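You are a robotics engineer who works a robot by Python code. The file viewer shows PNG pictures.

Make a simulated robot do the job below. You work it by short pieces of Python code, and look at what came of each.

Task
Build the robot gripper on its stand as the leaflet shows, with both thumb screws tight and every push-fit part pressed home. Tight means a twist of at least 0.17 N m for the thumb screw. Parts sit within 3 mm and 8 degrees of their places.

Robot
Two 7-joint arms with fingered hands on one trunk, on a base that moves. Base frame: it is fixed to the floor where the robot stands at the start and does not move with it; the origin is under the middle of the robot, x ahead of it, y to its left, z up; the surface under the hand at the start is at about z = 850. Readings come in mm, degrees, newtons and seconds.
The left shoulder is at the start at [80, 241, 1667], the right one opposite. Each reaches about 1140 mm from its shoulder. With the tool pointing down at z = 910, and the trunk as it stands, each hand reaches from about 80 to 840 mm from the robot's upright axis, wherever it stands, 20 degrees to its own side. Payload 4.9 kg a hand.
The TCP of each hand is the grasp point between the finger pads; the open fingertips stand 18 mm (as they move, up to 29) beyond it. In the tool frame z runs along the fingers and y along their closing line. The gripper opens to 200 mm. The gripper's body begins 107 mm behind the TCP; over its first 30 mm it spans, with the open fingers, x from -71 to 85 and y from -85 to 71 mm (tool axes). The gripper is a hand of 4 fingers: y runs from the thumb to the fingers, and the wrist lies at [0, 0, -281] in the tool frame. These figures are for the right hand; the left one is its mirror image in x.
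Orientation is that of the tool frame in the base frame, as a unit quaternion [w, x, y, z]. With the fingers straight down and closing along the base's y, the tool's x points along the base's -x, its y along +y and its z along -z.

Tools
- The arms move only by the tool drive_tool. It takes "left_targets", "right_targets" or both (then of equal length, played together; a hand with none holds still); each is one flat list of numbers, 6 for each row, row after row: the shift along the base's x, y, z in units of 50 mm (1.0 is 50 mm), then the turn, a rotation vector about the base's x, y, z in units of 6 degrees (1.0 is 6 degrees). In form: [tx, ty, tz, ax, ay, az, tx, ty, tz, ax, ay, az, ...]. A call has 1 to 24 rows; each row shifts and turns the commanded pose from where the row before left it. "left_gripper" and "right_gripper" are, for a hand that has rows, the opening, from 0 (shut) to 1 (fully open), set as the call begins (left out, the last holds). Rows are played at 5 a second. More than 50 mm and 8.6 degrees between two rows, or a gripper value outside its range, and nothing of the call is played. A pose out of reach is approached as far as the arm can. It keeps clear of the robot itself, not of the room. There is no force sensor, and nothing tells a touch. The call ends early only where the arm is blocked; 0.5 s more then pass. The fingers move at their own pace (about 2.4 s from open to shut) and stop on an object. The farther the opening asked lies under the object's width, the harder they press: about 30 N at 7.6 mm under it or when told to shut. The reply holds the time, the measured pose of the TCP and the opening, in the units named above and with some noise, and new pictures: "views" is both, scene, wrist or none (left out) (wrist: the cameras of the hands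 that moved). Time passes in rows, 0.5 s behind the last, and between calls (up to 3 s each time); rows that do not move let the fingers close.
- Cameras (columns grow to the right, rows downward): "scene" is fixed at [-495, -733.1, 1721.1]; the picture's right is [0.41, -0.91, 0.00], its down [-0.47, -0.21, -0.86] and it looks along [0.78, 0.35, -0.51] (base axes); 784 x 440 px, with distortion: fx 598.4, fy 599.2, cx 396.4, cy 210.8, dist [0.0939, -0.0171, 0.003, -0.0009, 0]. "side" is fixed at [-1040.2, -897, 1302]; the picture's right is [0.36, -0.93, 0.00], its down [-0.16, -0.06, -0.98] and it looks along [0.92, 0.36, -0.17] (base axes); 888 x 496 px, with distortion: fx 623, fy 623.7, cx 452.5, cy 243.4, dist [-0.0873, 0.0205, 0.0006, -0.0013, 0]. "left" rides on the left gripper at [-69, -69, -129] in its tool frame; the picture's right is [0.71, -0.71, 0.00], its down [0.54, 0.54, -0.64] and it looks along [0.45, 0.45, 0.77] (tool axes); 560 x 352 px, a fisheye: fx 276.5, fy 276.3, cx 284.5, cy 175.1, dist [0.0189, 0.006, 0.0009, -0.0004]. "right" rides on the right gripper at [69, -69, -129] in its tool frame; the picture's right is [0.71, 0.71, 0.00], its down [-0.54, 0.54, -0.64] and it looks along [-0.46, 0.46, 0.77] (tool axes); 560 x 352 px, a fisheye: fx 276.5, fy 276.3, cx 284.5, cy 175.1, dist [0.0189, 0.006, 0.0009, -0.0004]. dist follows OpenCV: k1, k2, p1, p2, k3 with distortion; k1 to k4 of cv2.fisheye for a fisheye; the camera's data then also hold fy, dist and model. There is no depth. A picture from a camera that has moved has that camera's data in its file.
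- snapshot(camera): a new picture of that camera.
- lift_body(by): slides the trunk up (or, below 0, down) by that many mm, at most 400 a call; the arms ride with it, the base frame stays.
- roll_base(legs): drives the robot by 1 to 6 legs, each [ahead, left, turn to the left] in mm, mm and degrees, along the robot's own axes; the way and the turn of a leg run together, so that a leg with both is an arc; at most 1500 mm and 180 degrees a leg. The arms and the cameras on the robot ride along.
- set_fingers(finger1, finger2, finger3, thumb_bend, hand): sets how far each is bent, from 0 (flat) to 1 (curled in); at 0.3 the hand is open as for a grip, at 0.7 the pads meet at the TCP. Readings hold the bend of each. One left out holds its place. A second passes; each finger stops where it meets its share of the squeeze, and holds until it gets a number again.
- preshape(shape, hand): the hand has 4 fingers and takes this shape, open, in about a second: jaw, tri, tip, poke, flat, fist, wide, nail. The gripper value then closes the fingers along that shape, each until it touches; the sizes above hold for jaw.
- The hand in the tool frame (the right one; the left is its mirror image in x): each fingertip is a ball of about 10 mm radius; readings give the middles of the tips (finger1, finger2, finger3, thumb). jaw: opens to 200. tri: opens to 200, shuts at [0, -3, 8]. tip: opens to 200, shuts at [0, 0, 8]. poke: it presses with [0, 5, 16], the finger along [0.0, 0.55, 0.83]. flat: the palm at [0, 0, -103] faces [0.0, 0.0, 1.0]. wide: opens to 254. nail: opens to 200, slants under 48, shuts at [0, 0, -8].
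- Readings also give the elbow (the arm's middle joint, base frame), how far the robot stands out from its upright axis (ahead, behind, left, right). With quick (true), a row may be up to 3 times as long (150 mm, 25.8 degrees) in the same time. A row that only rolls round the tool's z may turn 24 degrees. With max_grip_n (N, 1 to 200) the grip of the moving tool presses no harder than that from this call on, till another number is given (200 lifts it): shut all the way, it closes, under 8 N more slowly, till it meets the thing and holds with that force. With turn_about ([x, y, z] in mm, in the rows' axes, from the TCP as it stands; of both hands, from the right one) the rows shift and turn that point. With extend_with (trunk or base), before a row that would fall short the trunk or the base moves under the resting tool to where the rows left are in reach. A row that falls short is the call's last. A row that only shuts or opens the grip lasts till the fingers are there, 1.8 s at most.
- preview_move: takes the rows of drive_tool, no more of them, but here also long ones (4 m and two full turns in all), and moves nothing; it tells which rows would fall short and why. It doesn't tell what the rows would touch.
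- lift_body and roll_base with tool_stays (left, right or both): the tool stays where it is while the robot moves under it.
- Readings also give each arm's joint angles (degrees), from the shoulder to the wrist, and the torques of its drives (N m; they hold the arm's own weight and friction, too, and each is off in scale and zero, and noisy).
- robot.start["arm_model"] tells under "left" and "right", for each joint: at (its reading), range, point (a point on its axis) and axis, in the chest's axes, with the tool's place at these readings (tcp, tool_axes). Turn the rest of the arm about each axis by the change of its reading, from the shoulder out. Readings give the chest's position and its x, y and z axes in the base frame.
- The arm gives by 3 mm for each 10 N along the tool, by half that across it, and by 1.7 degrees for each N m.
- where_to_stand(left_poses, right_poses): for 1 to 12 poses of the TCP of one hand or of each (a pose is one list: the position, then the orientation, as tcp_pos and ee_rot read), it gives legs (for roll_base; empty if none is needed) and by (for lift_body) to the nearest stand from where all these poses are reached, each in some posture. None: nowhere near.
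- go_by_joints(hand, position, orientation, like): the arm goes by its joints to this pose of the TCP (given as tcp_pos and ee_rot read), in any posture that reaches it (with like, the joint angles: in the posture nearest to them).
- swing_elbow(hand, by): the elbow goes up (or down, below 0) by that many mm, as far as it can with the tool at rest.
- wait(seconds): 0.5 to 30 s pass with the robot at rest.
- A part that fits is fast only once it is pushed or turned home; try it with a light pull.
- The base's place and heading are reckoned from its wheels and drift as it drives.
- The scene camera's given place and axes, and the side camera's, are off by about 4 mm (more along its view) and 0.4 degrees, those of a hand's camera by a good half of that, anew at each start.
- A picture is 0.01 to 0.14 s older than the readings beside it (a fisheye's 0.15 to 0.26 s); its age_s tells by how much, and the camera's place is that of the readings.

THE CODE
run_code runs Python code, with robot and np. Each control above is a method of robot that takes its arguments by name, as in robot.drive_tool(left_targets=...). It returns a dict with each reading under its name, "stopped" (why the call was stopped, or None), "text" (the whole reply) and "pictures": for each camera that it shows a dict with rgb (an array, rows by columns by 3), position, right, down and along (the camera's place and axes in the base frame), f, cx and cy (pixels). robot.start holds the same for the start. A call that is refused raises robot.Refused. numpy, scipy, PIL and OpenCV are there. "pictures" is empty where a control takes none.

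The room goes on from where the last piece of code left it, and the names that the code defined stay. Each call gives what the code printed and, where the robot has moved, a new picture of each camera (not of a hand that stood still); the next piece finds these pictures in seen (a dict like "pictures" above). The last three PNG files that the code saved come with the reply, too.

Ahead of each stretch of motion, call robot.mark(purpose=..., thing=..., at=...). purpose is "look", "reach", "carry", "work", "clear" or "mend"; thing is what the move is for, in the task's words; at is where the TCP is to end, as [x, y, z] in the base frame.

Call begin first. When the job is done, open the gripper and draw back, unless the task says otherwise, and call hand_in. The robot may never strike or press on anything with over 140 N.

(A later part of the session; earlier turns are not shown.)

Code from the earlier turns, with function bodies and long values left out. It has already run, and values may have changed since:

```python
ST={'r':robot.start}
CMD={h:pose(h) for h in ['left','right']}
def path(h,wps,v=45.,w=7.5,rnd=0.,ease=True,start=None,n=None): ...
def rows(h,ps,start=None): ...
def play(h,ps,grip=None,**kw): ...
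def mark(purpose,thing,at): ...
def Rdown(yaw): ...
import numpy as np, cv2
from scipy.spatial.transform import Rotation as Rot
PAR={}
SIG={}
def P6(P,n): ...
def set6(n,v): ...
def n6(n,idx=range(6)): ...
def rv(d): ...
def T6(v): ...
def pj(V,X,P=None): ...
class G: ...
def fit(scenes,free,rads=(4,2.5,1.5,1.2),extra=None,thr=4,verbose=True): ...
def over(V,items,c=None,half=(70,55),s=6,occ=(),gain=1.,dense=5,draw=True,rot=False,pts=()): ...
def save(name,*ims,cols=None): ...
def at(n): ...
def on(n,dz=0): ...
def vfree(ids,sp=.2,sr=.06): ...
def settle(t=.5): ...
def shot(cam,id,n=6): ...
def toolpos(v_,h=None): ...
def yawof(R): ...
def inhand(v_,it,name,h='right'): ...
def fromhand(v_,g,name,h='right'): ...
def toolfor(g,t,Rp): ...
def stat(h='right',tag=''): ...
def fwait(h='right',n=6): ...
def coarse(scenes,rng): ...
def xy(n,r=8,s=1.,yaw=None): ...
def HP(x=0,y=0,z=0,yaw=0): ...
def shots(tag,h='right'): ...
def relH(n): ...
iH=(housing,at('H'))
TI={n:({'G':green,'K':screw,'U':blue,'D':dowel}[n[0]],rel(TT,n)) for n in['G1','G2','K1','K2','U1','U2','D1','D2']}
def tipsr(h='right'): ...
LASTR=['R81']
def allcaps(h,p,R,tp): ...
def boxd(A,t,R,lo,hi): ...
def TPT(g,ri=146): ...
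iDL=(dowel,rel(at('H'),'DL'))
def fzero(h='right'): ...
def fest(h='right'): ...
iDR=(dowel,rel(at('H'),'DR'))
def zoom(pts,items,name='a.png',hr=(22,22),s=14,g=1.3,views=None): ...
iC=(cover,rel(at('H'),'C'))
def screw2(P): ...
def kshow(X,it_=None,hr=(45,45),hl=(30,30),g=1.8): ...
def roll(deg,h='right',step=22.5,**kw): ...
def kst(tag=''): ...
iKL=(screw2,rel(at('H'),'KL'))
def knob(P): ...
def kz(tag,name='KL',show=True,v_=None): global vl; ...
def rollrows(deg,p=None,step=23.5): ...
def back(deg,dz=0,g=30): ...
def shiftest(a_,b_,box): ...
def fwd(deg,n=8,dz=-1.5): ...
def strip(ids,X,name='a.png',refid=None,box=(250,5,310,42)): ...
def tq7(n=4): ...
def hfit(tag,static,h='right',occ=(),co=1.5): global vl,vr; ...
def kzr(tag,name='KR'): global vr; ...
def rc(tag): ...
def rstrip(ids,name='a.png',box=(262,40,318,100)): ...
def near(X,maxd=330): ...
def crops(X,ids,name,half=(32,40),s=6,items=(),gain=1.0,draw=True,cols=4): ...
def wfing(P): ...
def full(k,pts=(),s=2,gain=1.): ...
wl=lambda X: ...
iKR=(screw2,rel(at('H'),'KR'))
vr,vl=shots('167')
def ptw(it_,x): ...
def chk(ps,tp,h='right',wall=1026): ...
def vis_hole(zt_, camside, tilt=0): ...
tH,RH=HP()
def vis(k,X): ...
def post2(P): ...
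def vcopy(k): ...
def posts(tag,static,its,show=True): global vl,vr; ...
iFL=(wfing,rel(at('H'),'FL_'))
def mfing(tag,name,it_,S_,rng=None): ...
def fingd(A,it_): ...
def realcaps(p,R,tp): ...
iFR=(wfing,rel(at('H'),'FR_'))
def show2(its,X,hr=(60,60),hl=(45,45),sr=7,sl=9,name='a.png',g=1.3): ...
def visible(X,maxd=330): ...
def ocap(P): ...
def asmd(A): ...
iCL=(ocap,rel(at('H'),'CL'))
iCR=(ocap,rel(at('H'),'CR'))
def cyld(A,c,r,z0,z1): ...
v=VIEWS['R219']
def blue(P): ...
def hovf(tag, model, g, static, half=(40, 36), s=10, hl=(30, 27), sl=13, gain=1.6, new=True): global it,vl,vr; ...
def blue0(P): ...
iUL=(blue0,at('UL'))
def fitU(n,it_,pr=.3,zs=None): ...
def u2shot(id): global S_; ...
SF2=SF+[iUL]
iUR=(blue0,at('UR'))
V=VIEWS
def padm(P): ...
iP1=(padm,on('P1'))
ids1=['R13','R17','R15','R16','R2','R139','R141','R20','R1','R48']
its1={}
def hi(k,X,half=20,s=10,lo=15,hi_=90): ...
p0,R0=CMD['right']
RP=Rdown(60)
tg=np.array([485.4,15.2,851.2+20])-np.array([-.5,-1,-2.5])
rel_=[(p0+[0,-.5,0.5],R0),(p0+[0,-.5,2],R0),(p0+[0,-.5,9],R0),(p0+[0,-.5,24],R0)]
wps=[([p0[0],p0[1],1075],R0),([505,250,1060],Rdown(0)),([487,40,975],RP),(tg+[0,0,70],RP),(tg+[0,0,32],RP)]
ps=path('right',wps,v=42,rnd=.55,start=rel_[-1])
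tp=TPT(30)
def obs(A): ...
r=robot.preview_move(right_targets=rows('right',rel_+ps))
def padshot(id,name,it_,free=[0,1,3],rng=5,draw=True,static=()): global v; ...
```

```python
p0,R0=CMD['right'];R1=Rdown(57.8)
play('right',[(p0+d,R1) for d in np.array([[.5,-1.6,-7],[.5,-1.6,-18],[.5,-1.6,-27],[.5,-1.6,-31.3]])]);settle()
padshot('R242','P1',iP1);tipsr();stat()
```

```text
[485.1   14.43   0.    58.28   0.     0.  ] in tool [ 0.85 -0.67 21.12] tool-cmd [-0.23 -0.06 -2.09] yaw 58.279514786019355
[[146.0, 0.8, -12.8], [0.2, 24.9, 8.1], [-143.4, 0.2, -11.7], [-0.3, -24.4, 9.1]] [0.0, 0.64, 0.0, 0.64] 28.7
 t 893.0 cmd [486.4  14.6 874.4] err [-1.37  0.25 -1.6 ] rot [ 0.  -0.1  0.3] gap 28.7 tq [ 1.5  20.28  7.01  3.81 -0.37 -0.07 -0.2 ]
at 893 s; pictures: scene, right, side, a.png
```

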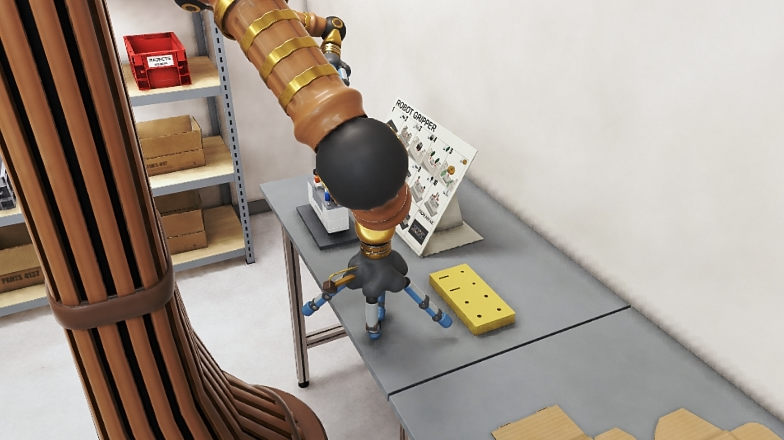

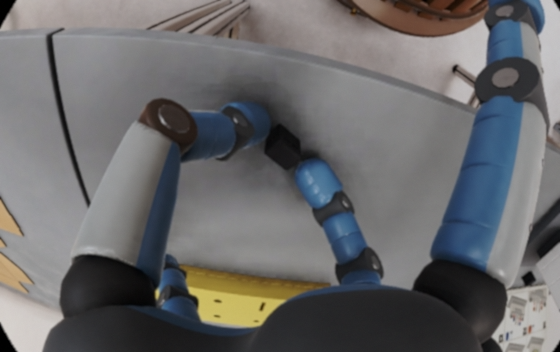

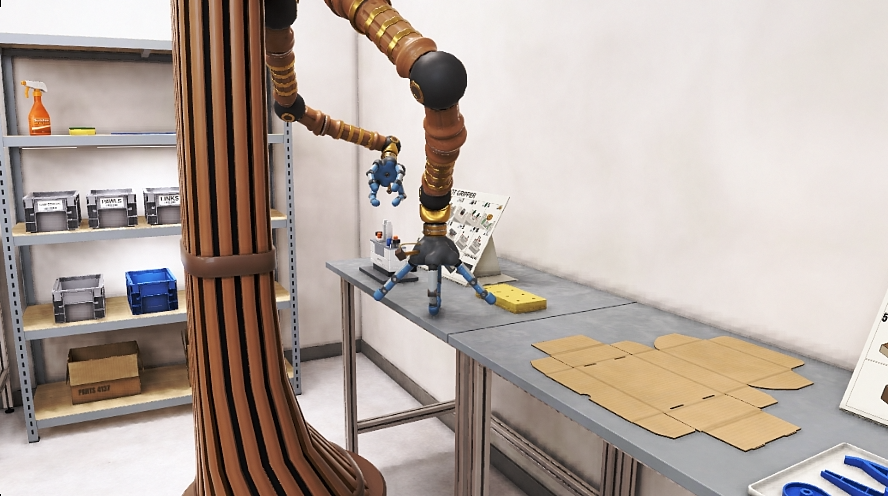

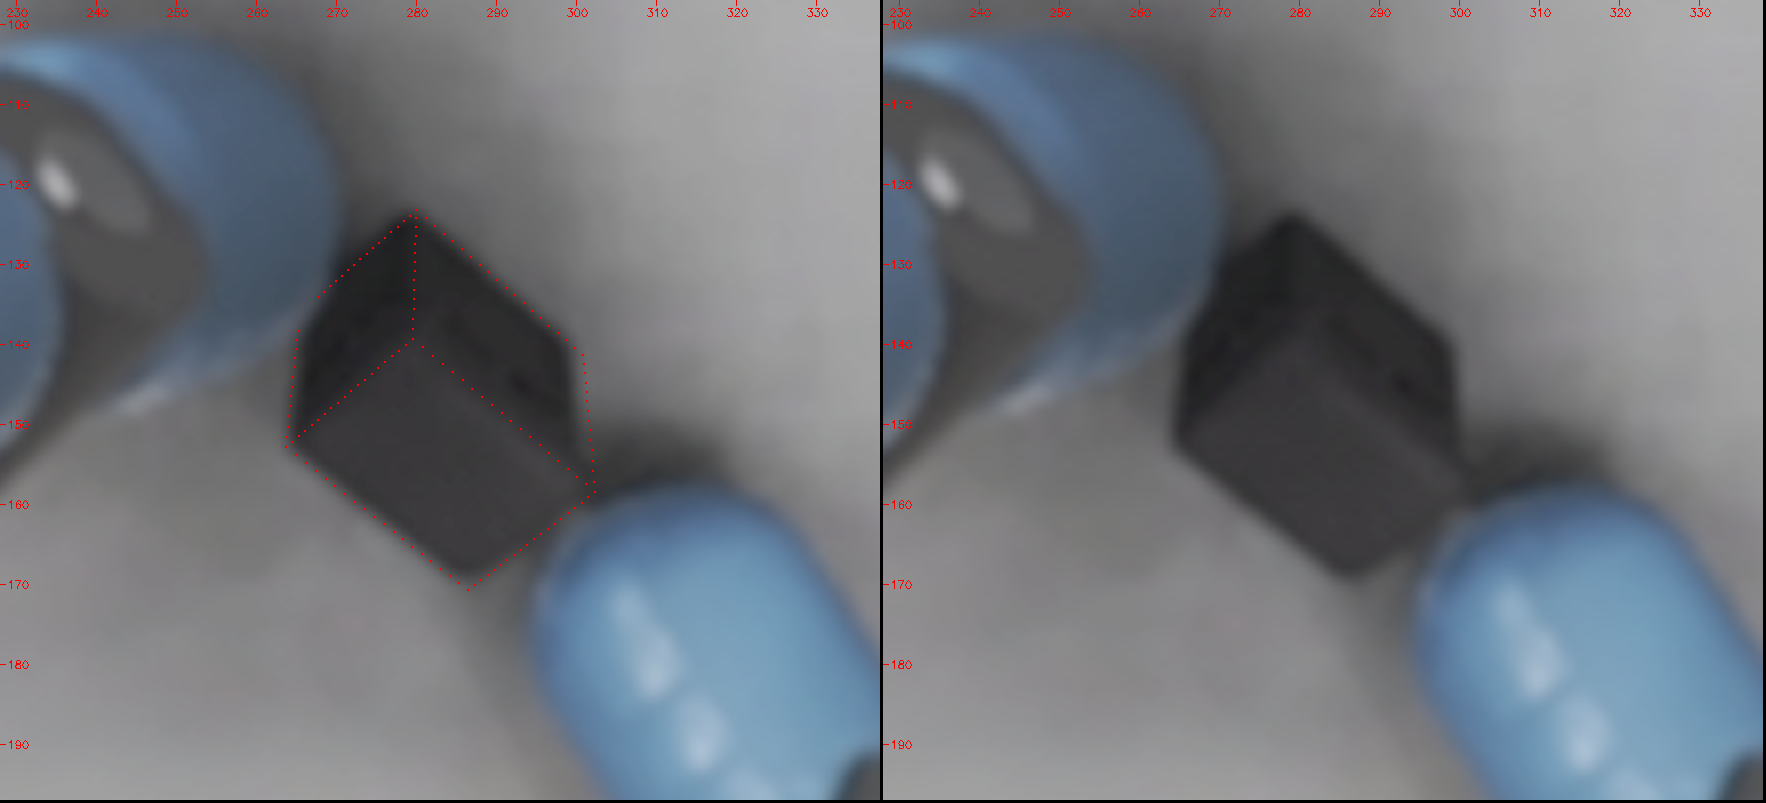

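```python
set6('P1a',P6(PAR,'P1'));iP1a=(padm,on('P1a'))
fit([(V['R242'],[iP1]),(V['R241'],[iP1a]),(V['R13'],[its1['R13']])],n6('P1',[0,1,3])+n6('P1a',[0,1,3])+n6('P1R13',[0,1,3])+['pda','pdb','pdh'],rads=(2,1.5,1.2),thr=3,verbose=False)
p,R=toolpos(V['R242']);print({k:round(PAR[k],2) for k in['pda','pdb','pdh']},P6(PAR,'P1'),(iP1[1](PAR,None)[0]-p)@R)
p0,R0=CMD['right']
play('right',[(p0,R0)],0,max_grip_n=7);fwait();tipsr()
padshot('R243','P1',iP1,rng=1.5)
```

```text
{'pda': 9.34, 'pdb': 6.42, 'pdh': 20.05} [484.43  14.07   0.    57.94   0.     0.  ] [ 1.23 -1.32 21.12]
[[115.3, -0.1, 6.8], [-0.1, 18.1, 7.9], [-121.9, -0.6, 4.0], [0.1, -17.3, 8.2]] [0.26, 0.67, 0.22, 0.67] 15.0
[486.06  14.94   0.    57.95   0.     0.  ] in tool [ 0.22  0.24 21.13] tool-cmd [-0.28  0.01 -2.08] yaw 58.26738708792024
at 896 s; pictures: scene, right, side, a.png
```

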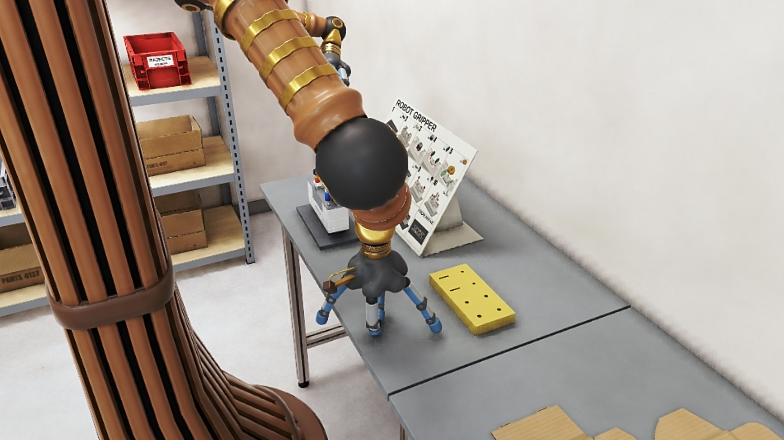

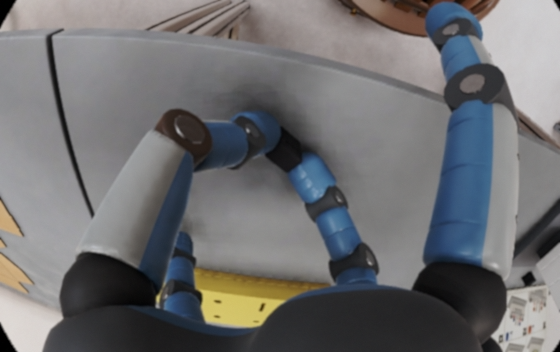

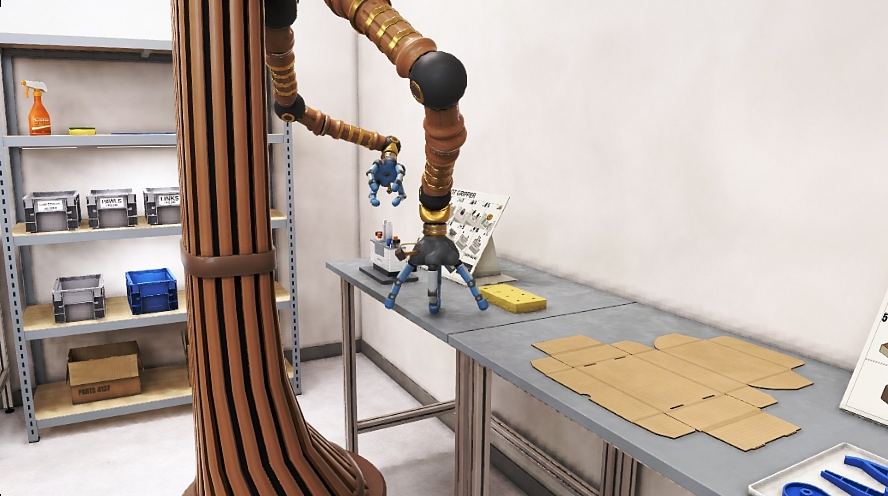

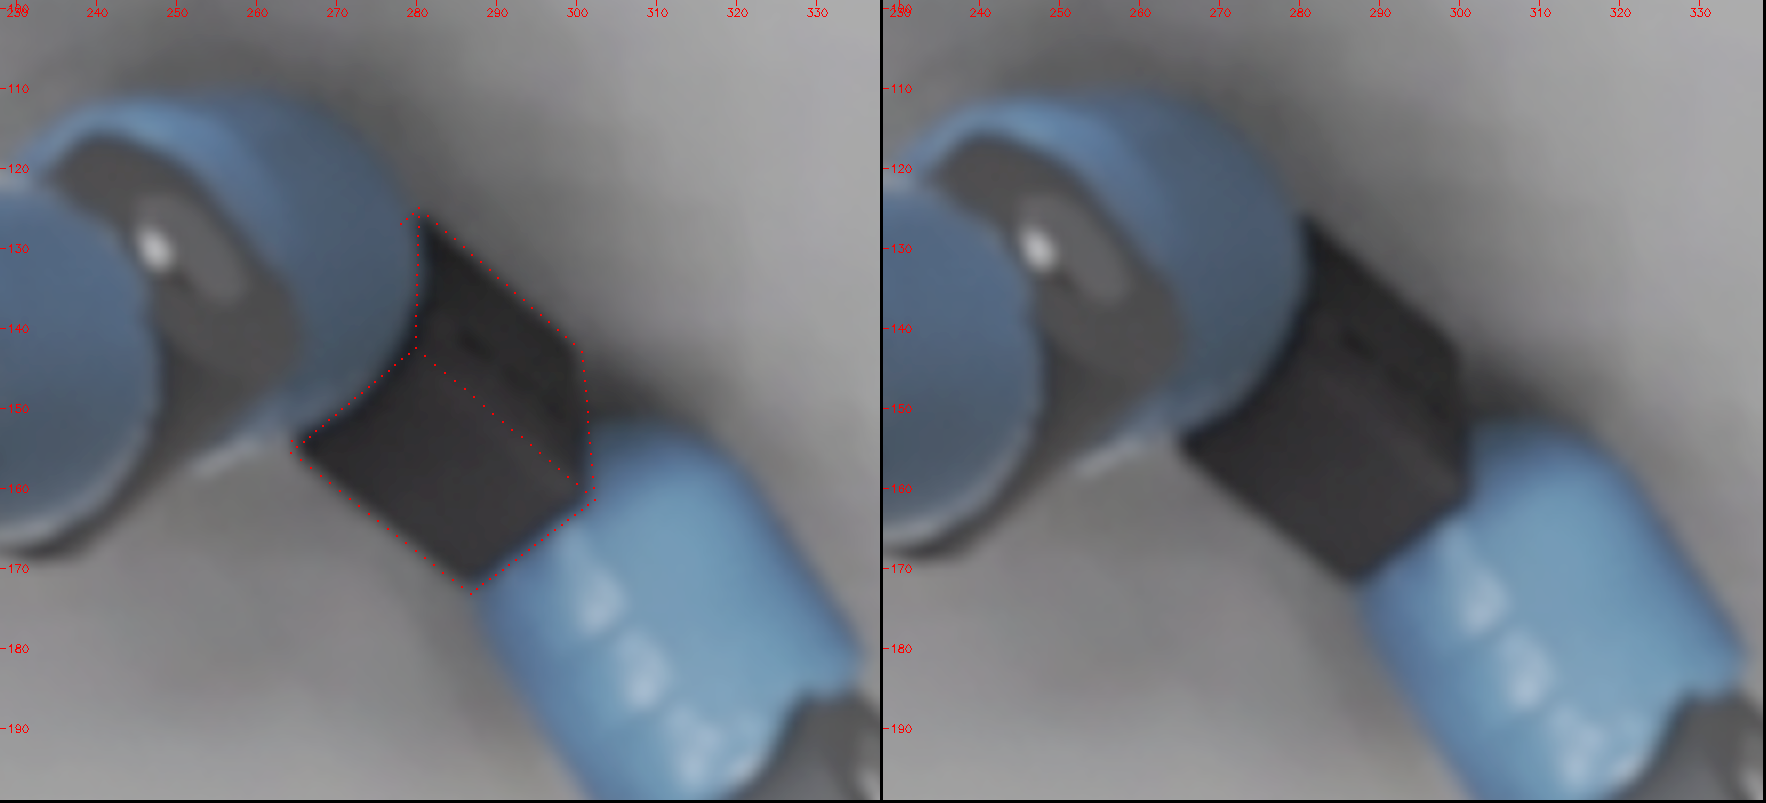

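```python
inhand(v,iP1,'gP')
print(iFR,iFL,[k for k in PAR if k.endswith('.0') and k.startswith('F')])
def tenon(it_):
    t,R=it_[1](PAR,None);c=t+R@[PAR['wtcx'],-PAR['wtcy'],PAR['wth']];return c,R
for it_ in(iFL,iFR):
    c,R=tenon(it_);print((c-tH)@RH,np.degrees(Rot.from_matrix(RH.T@R).as_rotvec()))
cR,_=tenon(iFR);tp=ST['r']['right_fingertips']
t_,R_=toolfor('gP',cR+[0,0,15],RH@rv([0,0,0]))
print(t_,yawof(R_))
RPl=Rdown(yawof(R_));tgt=t_-np.array([0,2.5,-2])
p0,R0=CMD['right']
lift=[(p0+[0,0,z],R0) for z in(3,9,20)]
wps=[(p0+[0,5,70],R0),([505,190,1050],Rdown(15)),([tgt[0],tgt[1]-30,1090],RPl),([tgt[0],tgt[1],1090],RPl)]
ps=path('right',wps,v=42,rnd=.55,start=lift[-1]);ps+=path('right',[(tgt,RPl)],v=12,start=ps[-1],ease=True)
chk(ps,tp);cl=[round(float(min(obs(allcaps('right',p_+[0,2,-2],R_,tp)).values())),1) for p_,R_ in ps];print(cl,len(ps))
print(robot.preview_move(right_targets=rows('right',lift+ps))['text'][:60])
```

```text
gP [  0.24   0.22 -21.13  -0.32  -0.     0.02]
(<function wfing at 0x7f3266f4b600>, <function rel.<locals>.f at 0x7f326710d440>) (<function wfing at 0x7f3266f4b600>, <function rel.<locals>.f at 0x7f3266f02ac0>) ['FL_.0', 'FR_.0', 'FU.0']
[ -0.34  16.11 145.46] [ 1.47  0.25 -0.07]
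[ -1.42 -17.05 144.53] [   1.36   -2.18 -177.3 ]
[ 531.82  436.97 1064.72] -1.505161782744298
clear leaflet 192 wall 421 other hand 118
[266.5, 260.7, 229.4, 200.9, 163.5, 131.0, 104.2, 80.7, 67.2, 43.0, 29.4, 33.3, 51.7, 43.3, 42.9, 31.8, 20.9] 17
every row is in reach
right fingertips at the last pose, as
at 896 s; pictures: scene, side
```

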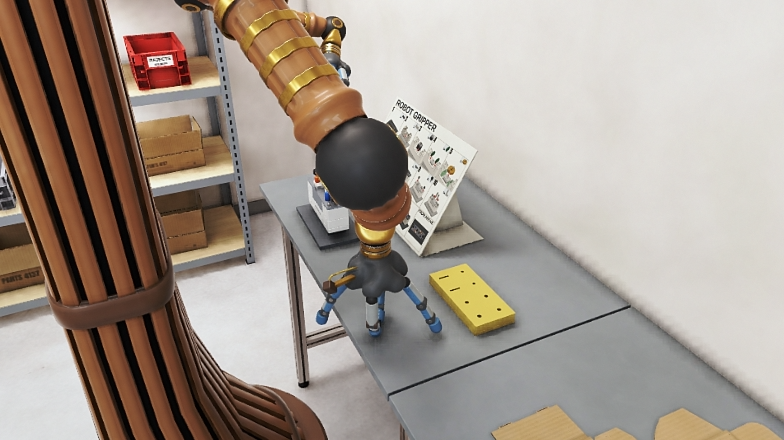

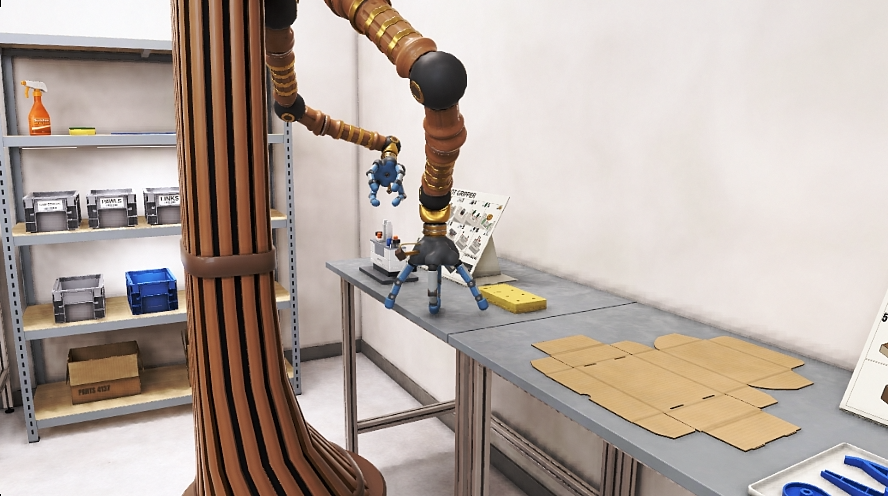

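```python
print(CMD['right'][0], lift[0][0], len(ps))
assert np.linalg.norm(CMD['right'][0]+[0,0,3]-lift[0][0])<.01
mark('carry','black pad',t_-[0,0,26])
play('right',lift+ps);settle();tipsr()
SF3=SF2+[iUR]
hovf('244',padm,'gP',SF3,half=(50,45),s=8,hl=(30,27),sl=13)
```

```text
[486.4  14.6 874.4] [486.4  14.6 877.4] 17
[[115.3, -0.1, 6.8], [-0.1, 18.1, 7.9], [-121.1, -0.1, 3.8], [0.1, -17.3, 8.2]] [0.26, 0.67, 0.22, 0.67] 15.0
rel [ -0.93 -17.07 157.35   0.28  -0.3    0.13] tool-cmd [ 0.54  2.57 -4.17]
at 902 s; pictures: scene, right, side, a.png
```

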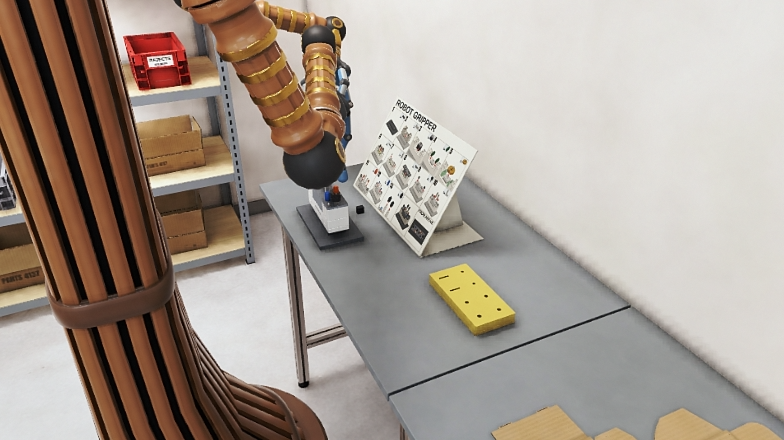

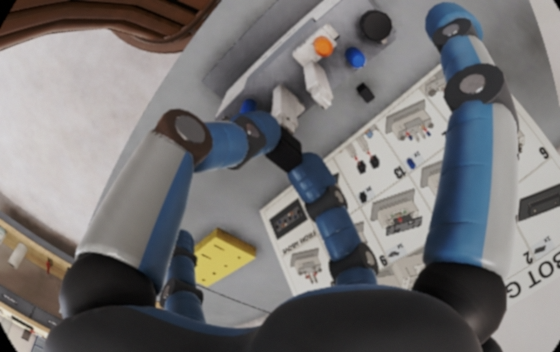

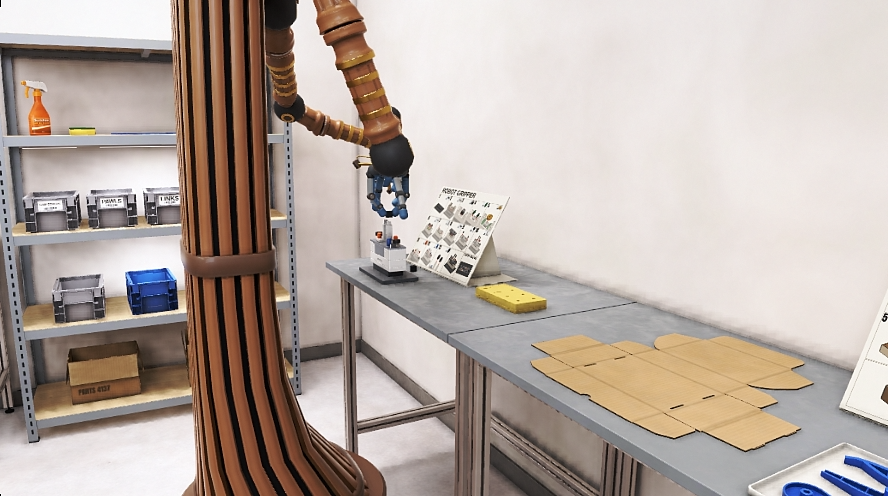

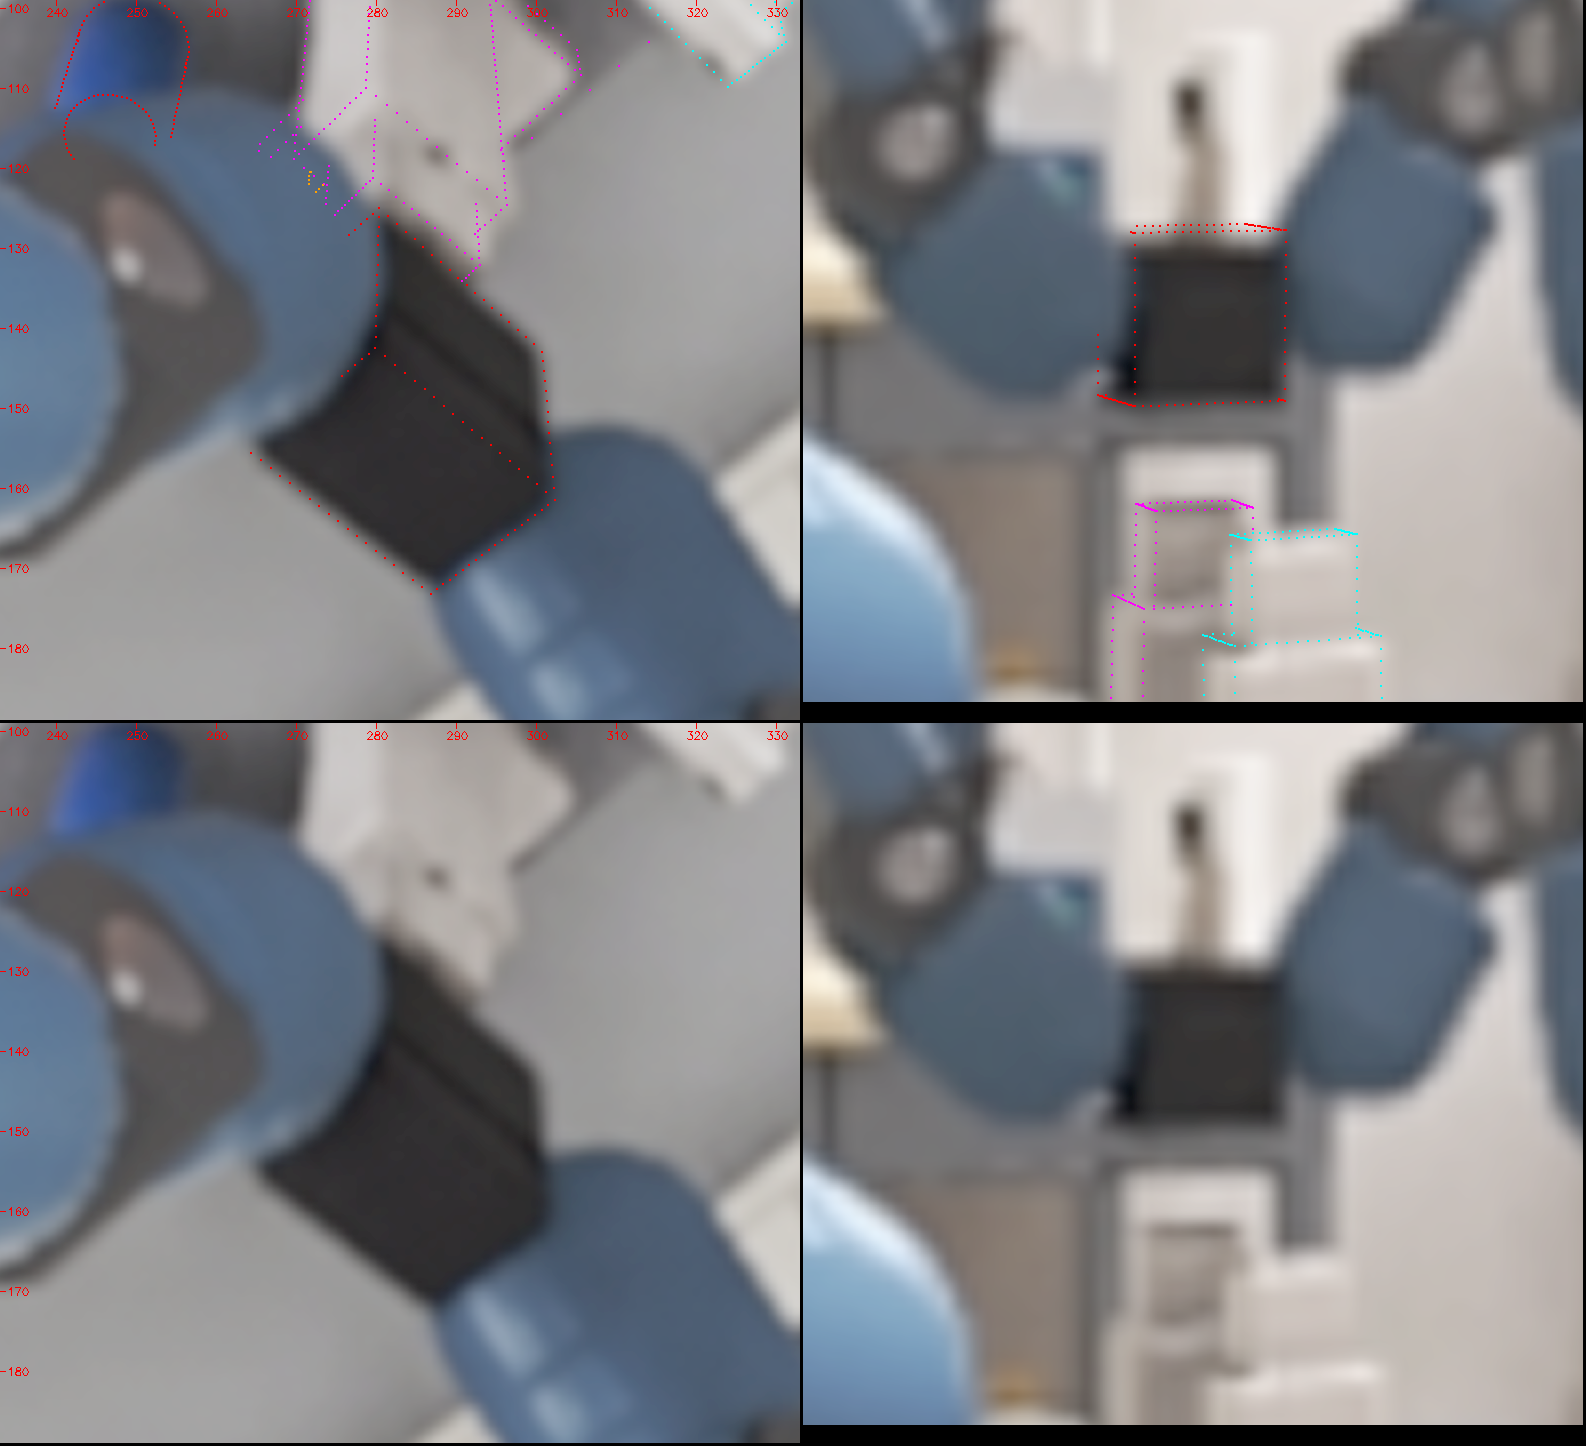

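```python
SB=[iH,iC,iDL,iDR,iKL,iKR,iCL,iCR,iUL,iUR]
PAR['pdh']=18.4
def padfit(fname,itF,other,dims=(),padfree=range(6),fsig=(.5,.5,.4,1.5,1.2,1.2),extra=()):
    it_=(padm,at('X'))
    for i,s_ in enumerate(fsig): SIG[fname+'.%d'%i]=(PAR[fname+'.%d'%i],s_)
    for i in(4,5): SIG['X.%d'%i]=(PAR['X.%d'%i],1.)
    sc=[(vr,SB+[itF,it_]+list(extra),[other]),(vl,SB+[itF,it_]+list(extra),[other])]
    fit(sc,vfree([vr['id'],vl['id']],1.5,.3)+n6('X',padfree)+n6(fname)+list(dims),rads=(2,1.5,1.2),thr=3,verbose=False)
    for n in n6('X')+n6(fname): SIG.pop(n,None)
    padrel(itF)
def padrel(itF):
    c,R=tenon(itF);t,Rp=T6(P6(PAR,'X'))
    if (R[:,0]@Rp[:,0])<0: R=R@rv([0,0,180])
    print('tenon',((c-tH)@RH).round(2),np.degrees(Rot.from_matrix(RH.T@R).as_rotvec()).round(2),'| pad',relH('X'),'| pad-tenon',((t-c)@RH).round(2),np.degrees(Rot.from_matrix(Rp@R.T).as_rotvec()).round(2))
    return c,R
def padshow(itF,other,name='a.png',extra=()):
    X=P6(PAR,'X')[:3]-[0,0,5];its_=[(padm,at('X')),itF,other]+list(extra)
    show2(its_,X,hr=(45,42),hl=(28,26),sr=9,sl=14,name=name,g=1.3)
padfit('FR_',iFR,iFL,dims=['pdh','pda','pdb'])
print({k:round(PAR[k],2) for k in['pda','pdb','pdh']});inhand(vr,(padm,at('X')),'gP2')
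padshow(iFR,iFL)
```

```text
tenon [  0.27 -17.12 145.11] [-1.11  0.45  2.24] | pad [ -0.6  -17.51 157.04  -1.21   0.29  -0.08] | pad-tenon [-0.87 -0.39 11.93] [ 1.38 -0.58 -3.45]
{'pda': 9.72, 'pdb': 6.37, 'pdh': 19.91}
gP2 [  0.3    0.21 -21.33  -1.98   0.4   -0.28]
at 902 s; pictures: a.png
```

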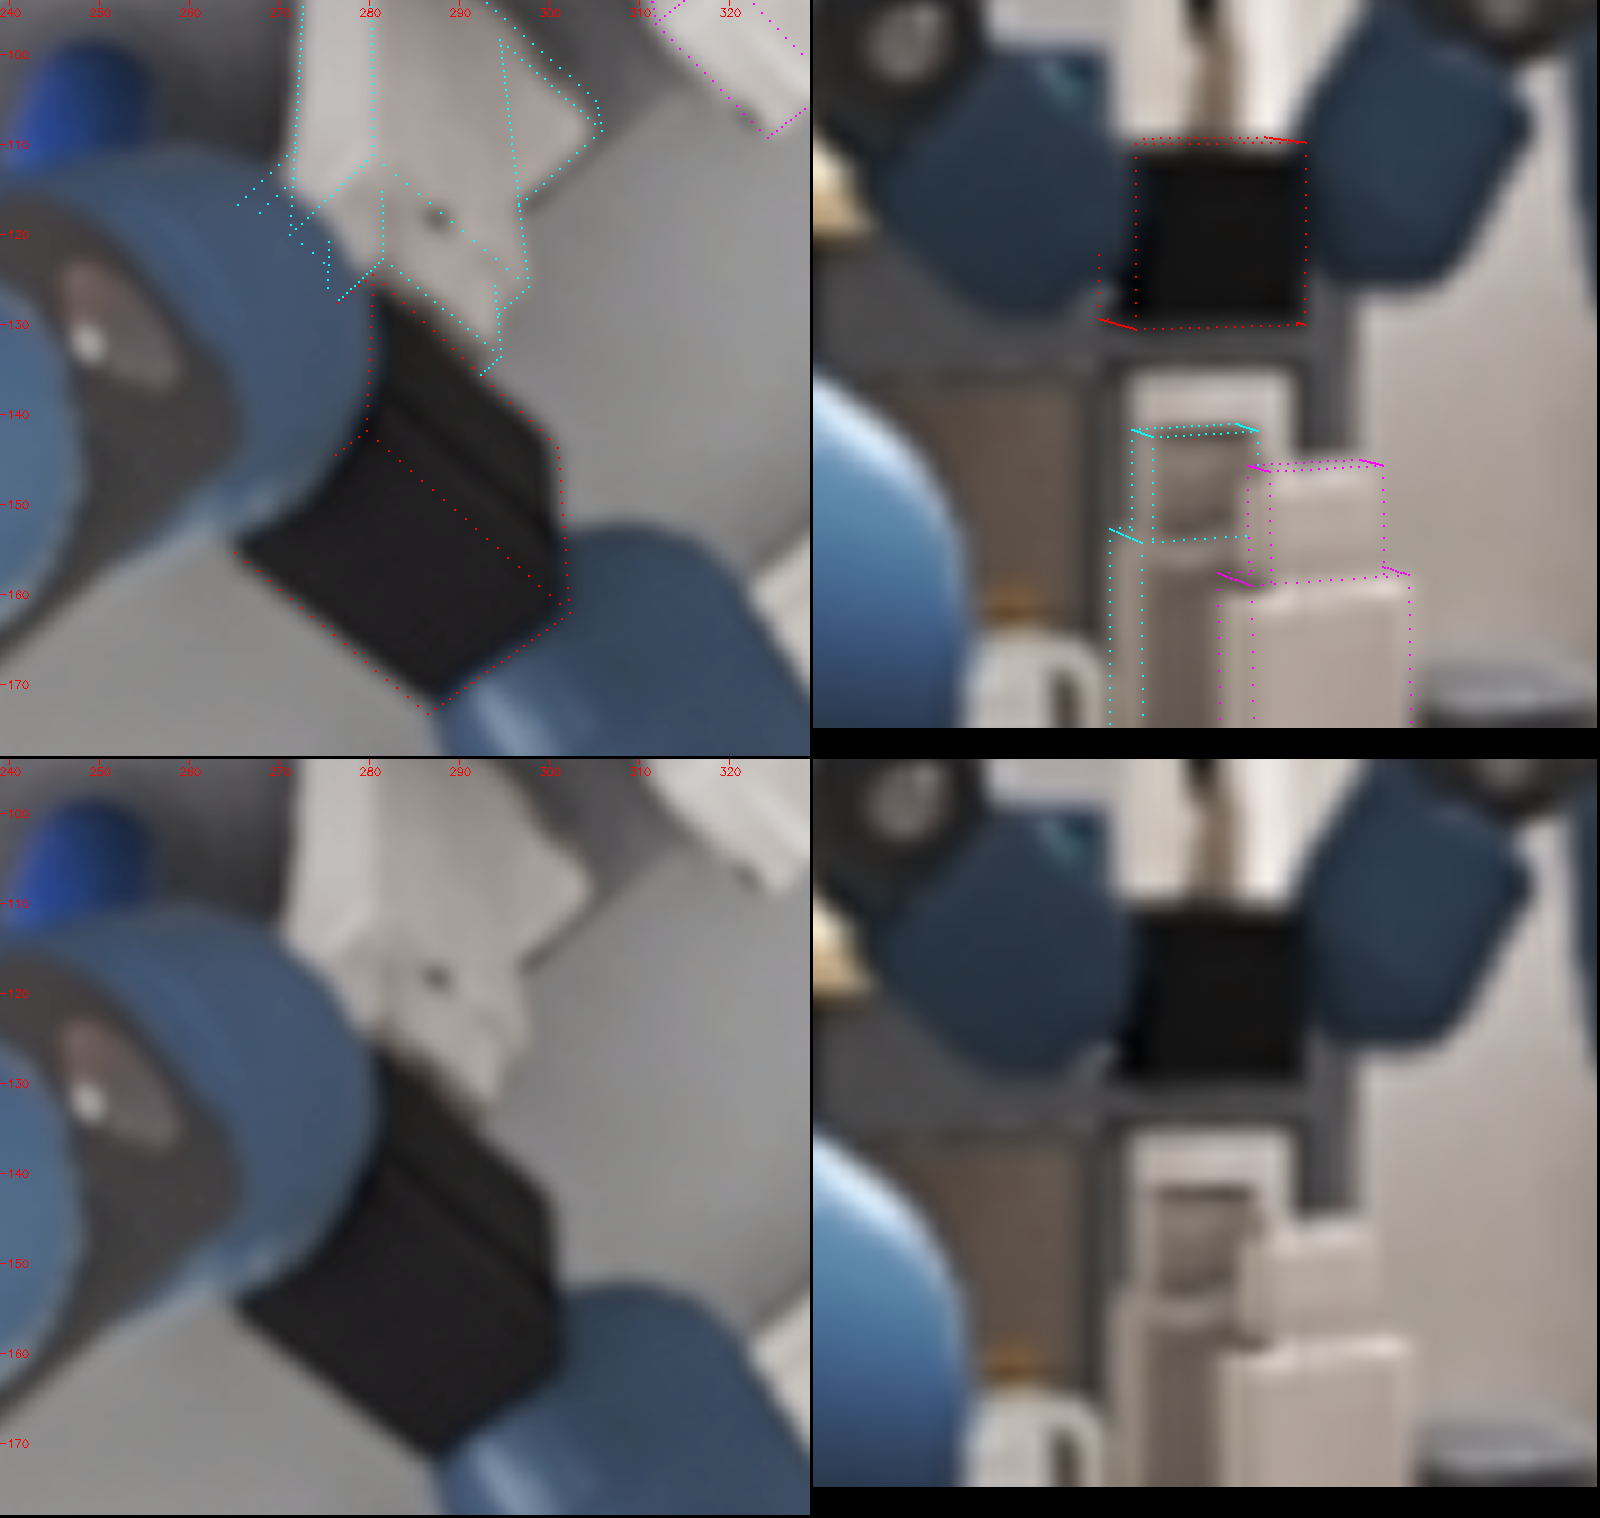

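```python
keep=P6(PAR,'FR_').copy();keepL=P6(PAR,'FL_').copy()
for k in['R235','R238','R240']:
    set6('FR_',keep);set6('FL_',keepL)
    for nm in('FR_','FL_'):
        for i,s_ in enumerate((.5,.5,.3,2,1.5,1.5)): SIG[nm+'.%d'%i]=(PAR[nm+'.%d'%i],s_)
    fit([(V[k],SB+[iFR,iFL])],vfree([k],1.5,.3)+n6('FR_')+n6('FL_'),rads=(2.5,1.5,1.2),thr=3,verbose=False)
    for n in n6('FR_')+n6('FL_'): SIG.pop(n,None)
    for it_ in(iFR,iFL):
        c,R=tenon(it_);R=R if R[0,0]>0 else R@rv([0,0,180]);print(k,((c-tH)@RH).round(2),np.degrees(Rot.from_matrix(RH.T@R).as_rotvec()).round(2))
c=pj(V['R240'],HP(0,0,125)[0][None])[0]
save('a.png',over(V['R240'],[iFR,iFL],c=c,half=(65,85),s=6),over(V['R240'],[iFR,iFL],c=c,half=(65,85),s=6,draw=False),cols=2)
set6('FR_',keep)
```

```text
R235 [ -0.36 -16.72 144.93] [-1.26 -0.03  1.69]
R235 [ -0.3   16.25 145.48] [ 1.01  0.32 -0.08]
R238 [ -0.18 -16.93 144.9 ] [-0.99  0.04  2.02]
R238 [ -0.38  16.17 145.44] [ 1.18  0.3  -0.21]
R240 [  0.01 -16.84 144.9 ] [-1.1   0.13  1.81]
R240 [ -0.28  16.33 145.49] [ 0.98  0.32 -0.21]
at 902 s; pictures: a.png
```

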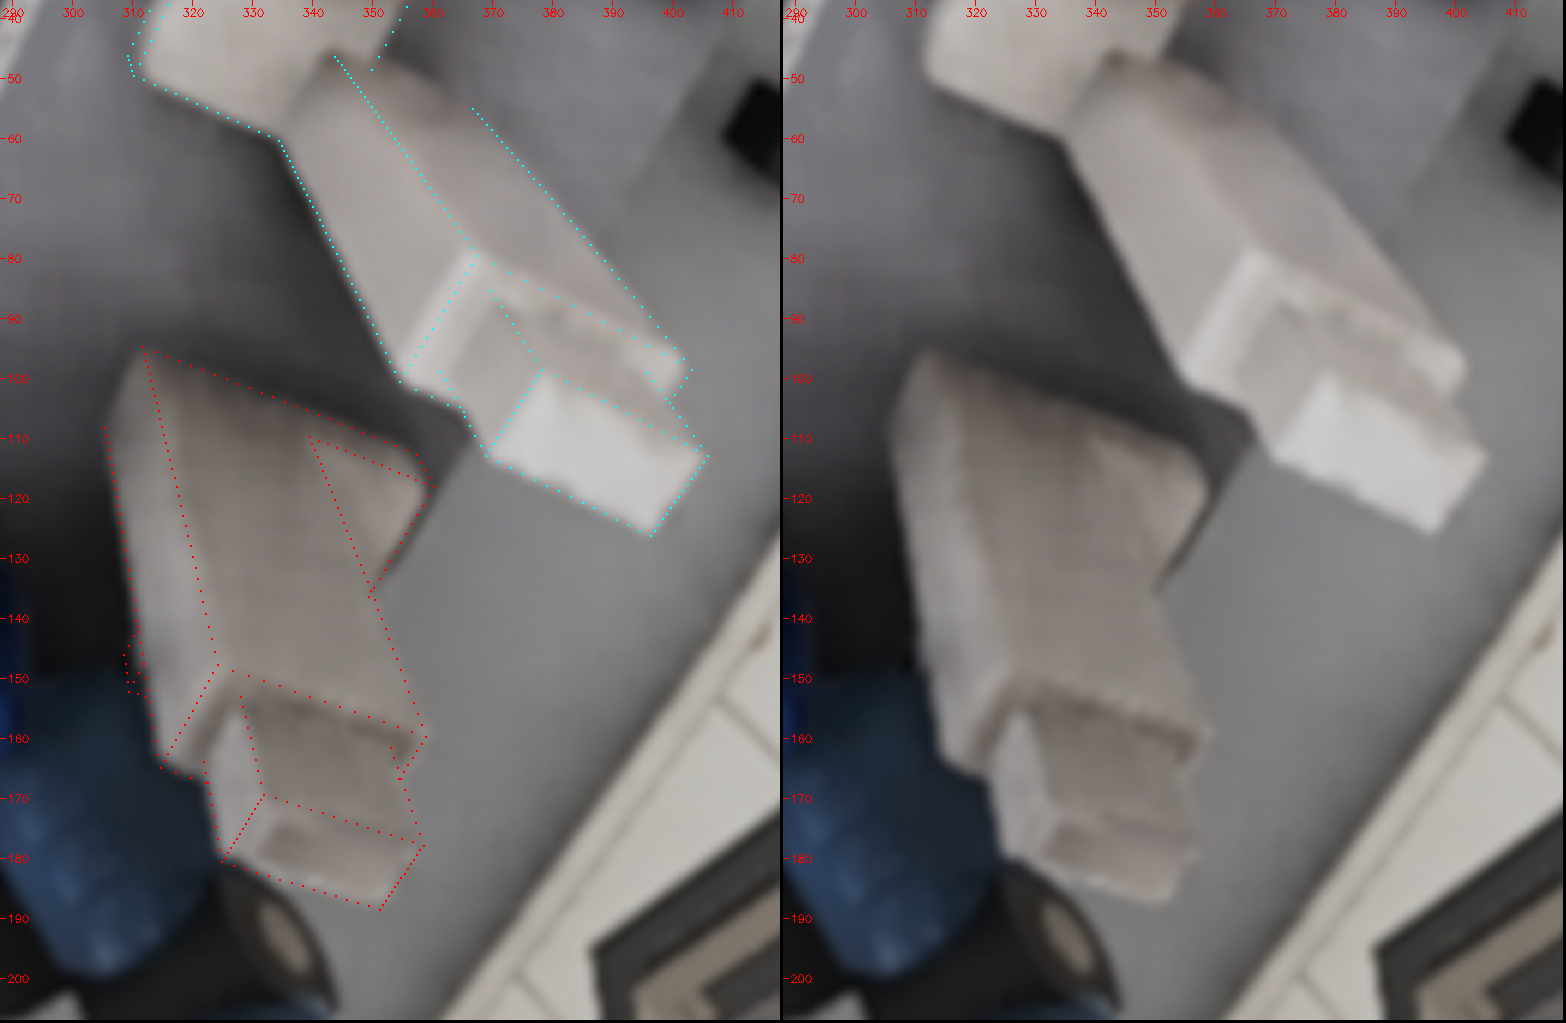

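```python
set6('gP',[.28,.21,-21.25,-.9,.2,-.1]);PAR.update(pda=9.45,pdb=6.4,pdh=19.6)
p0,R0=CMD['right'];R1=rv([0,0,2.3])@R0
fzero();play('right',[(p0+d,R1) for d in np.array([[.55,.25,-4],[.55,.25,-7.5],[.55,.25,-9.5]])]);settle();print(fest())
def padlook(tag,itF,other,fname,extra=(),refit=True):
    global vr,vl
    vr,vl=shots(tag);set6('v_'+vr['id'],P6(PAR,'v_'+LASTR[0])*[0,0,0,0,0,1]);LASTR[0]=vr['id']
    it_=(padm,at('X'));fromhand(vr,'gP','X');vf=vfree([vr['id'],vl['id']],1.5,.3)
    fit([(vr,SB+[iFL,iFR]+list(extra),[it_]),(vl,SB+[iFL,iFR]+list(extra),[it_])],vf,rads=(3.5,2,1.3),verbose=False);fromhand(vr,'gP','X')
    print('held: ',end='');padrel(itF);print('tool-cmd',toolpos(vr)[0]-CMD['right'][0],'tool',(toolpos(vr)[0]-tH)@RH)
    if refit:
        print('fit:  ',end='');padfit(fname,itF,other,fsig=(.3,.3,.3,.6,.5,.5),extra=extra);inhand(vr,it_,'gP2')
    padshow(itF,other,extra=extra)
padlook('245',iFR,iFL,'FR_')
```

```text
[ 1.58  1.52 -0.41]
held: tenon [  0.27 -17.12 145.11] [-1.11  0.45  2.24] | pad [ -0.58 -16.77 147.8    1.69  -0.29   0.09] | pad-tenon [-0.85  0.35  2.69] [ 0.81 -0.37 -0.55]
tool-cmd [ 0.35  2.69 -4.1 ] tool [ -0.78 -16.8  169.05]
fit:  tenon [  0.64 -16.92 145.21] [-1.23  0.79  2.12] | pad [ -0.51 -16.93 148.42   2.12  -0.01   0.32] | pad-tenon [-1.15 -0.01  3.22] [ 1.22 -0.49 -0.01]
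gP2 [  0.25   0.34 -20.75  -0.59   0.38   0.07]
at 903 s; pictures: scene, right, side, a.png
```

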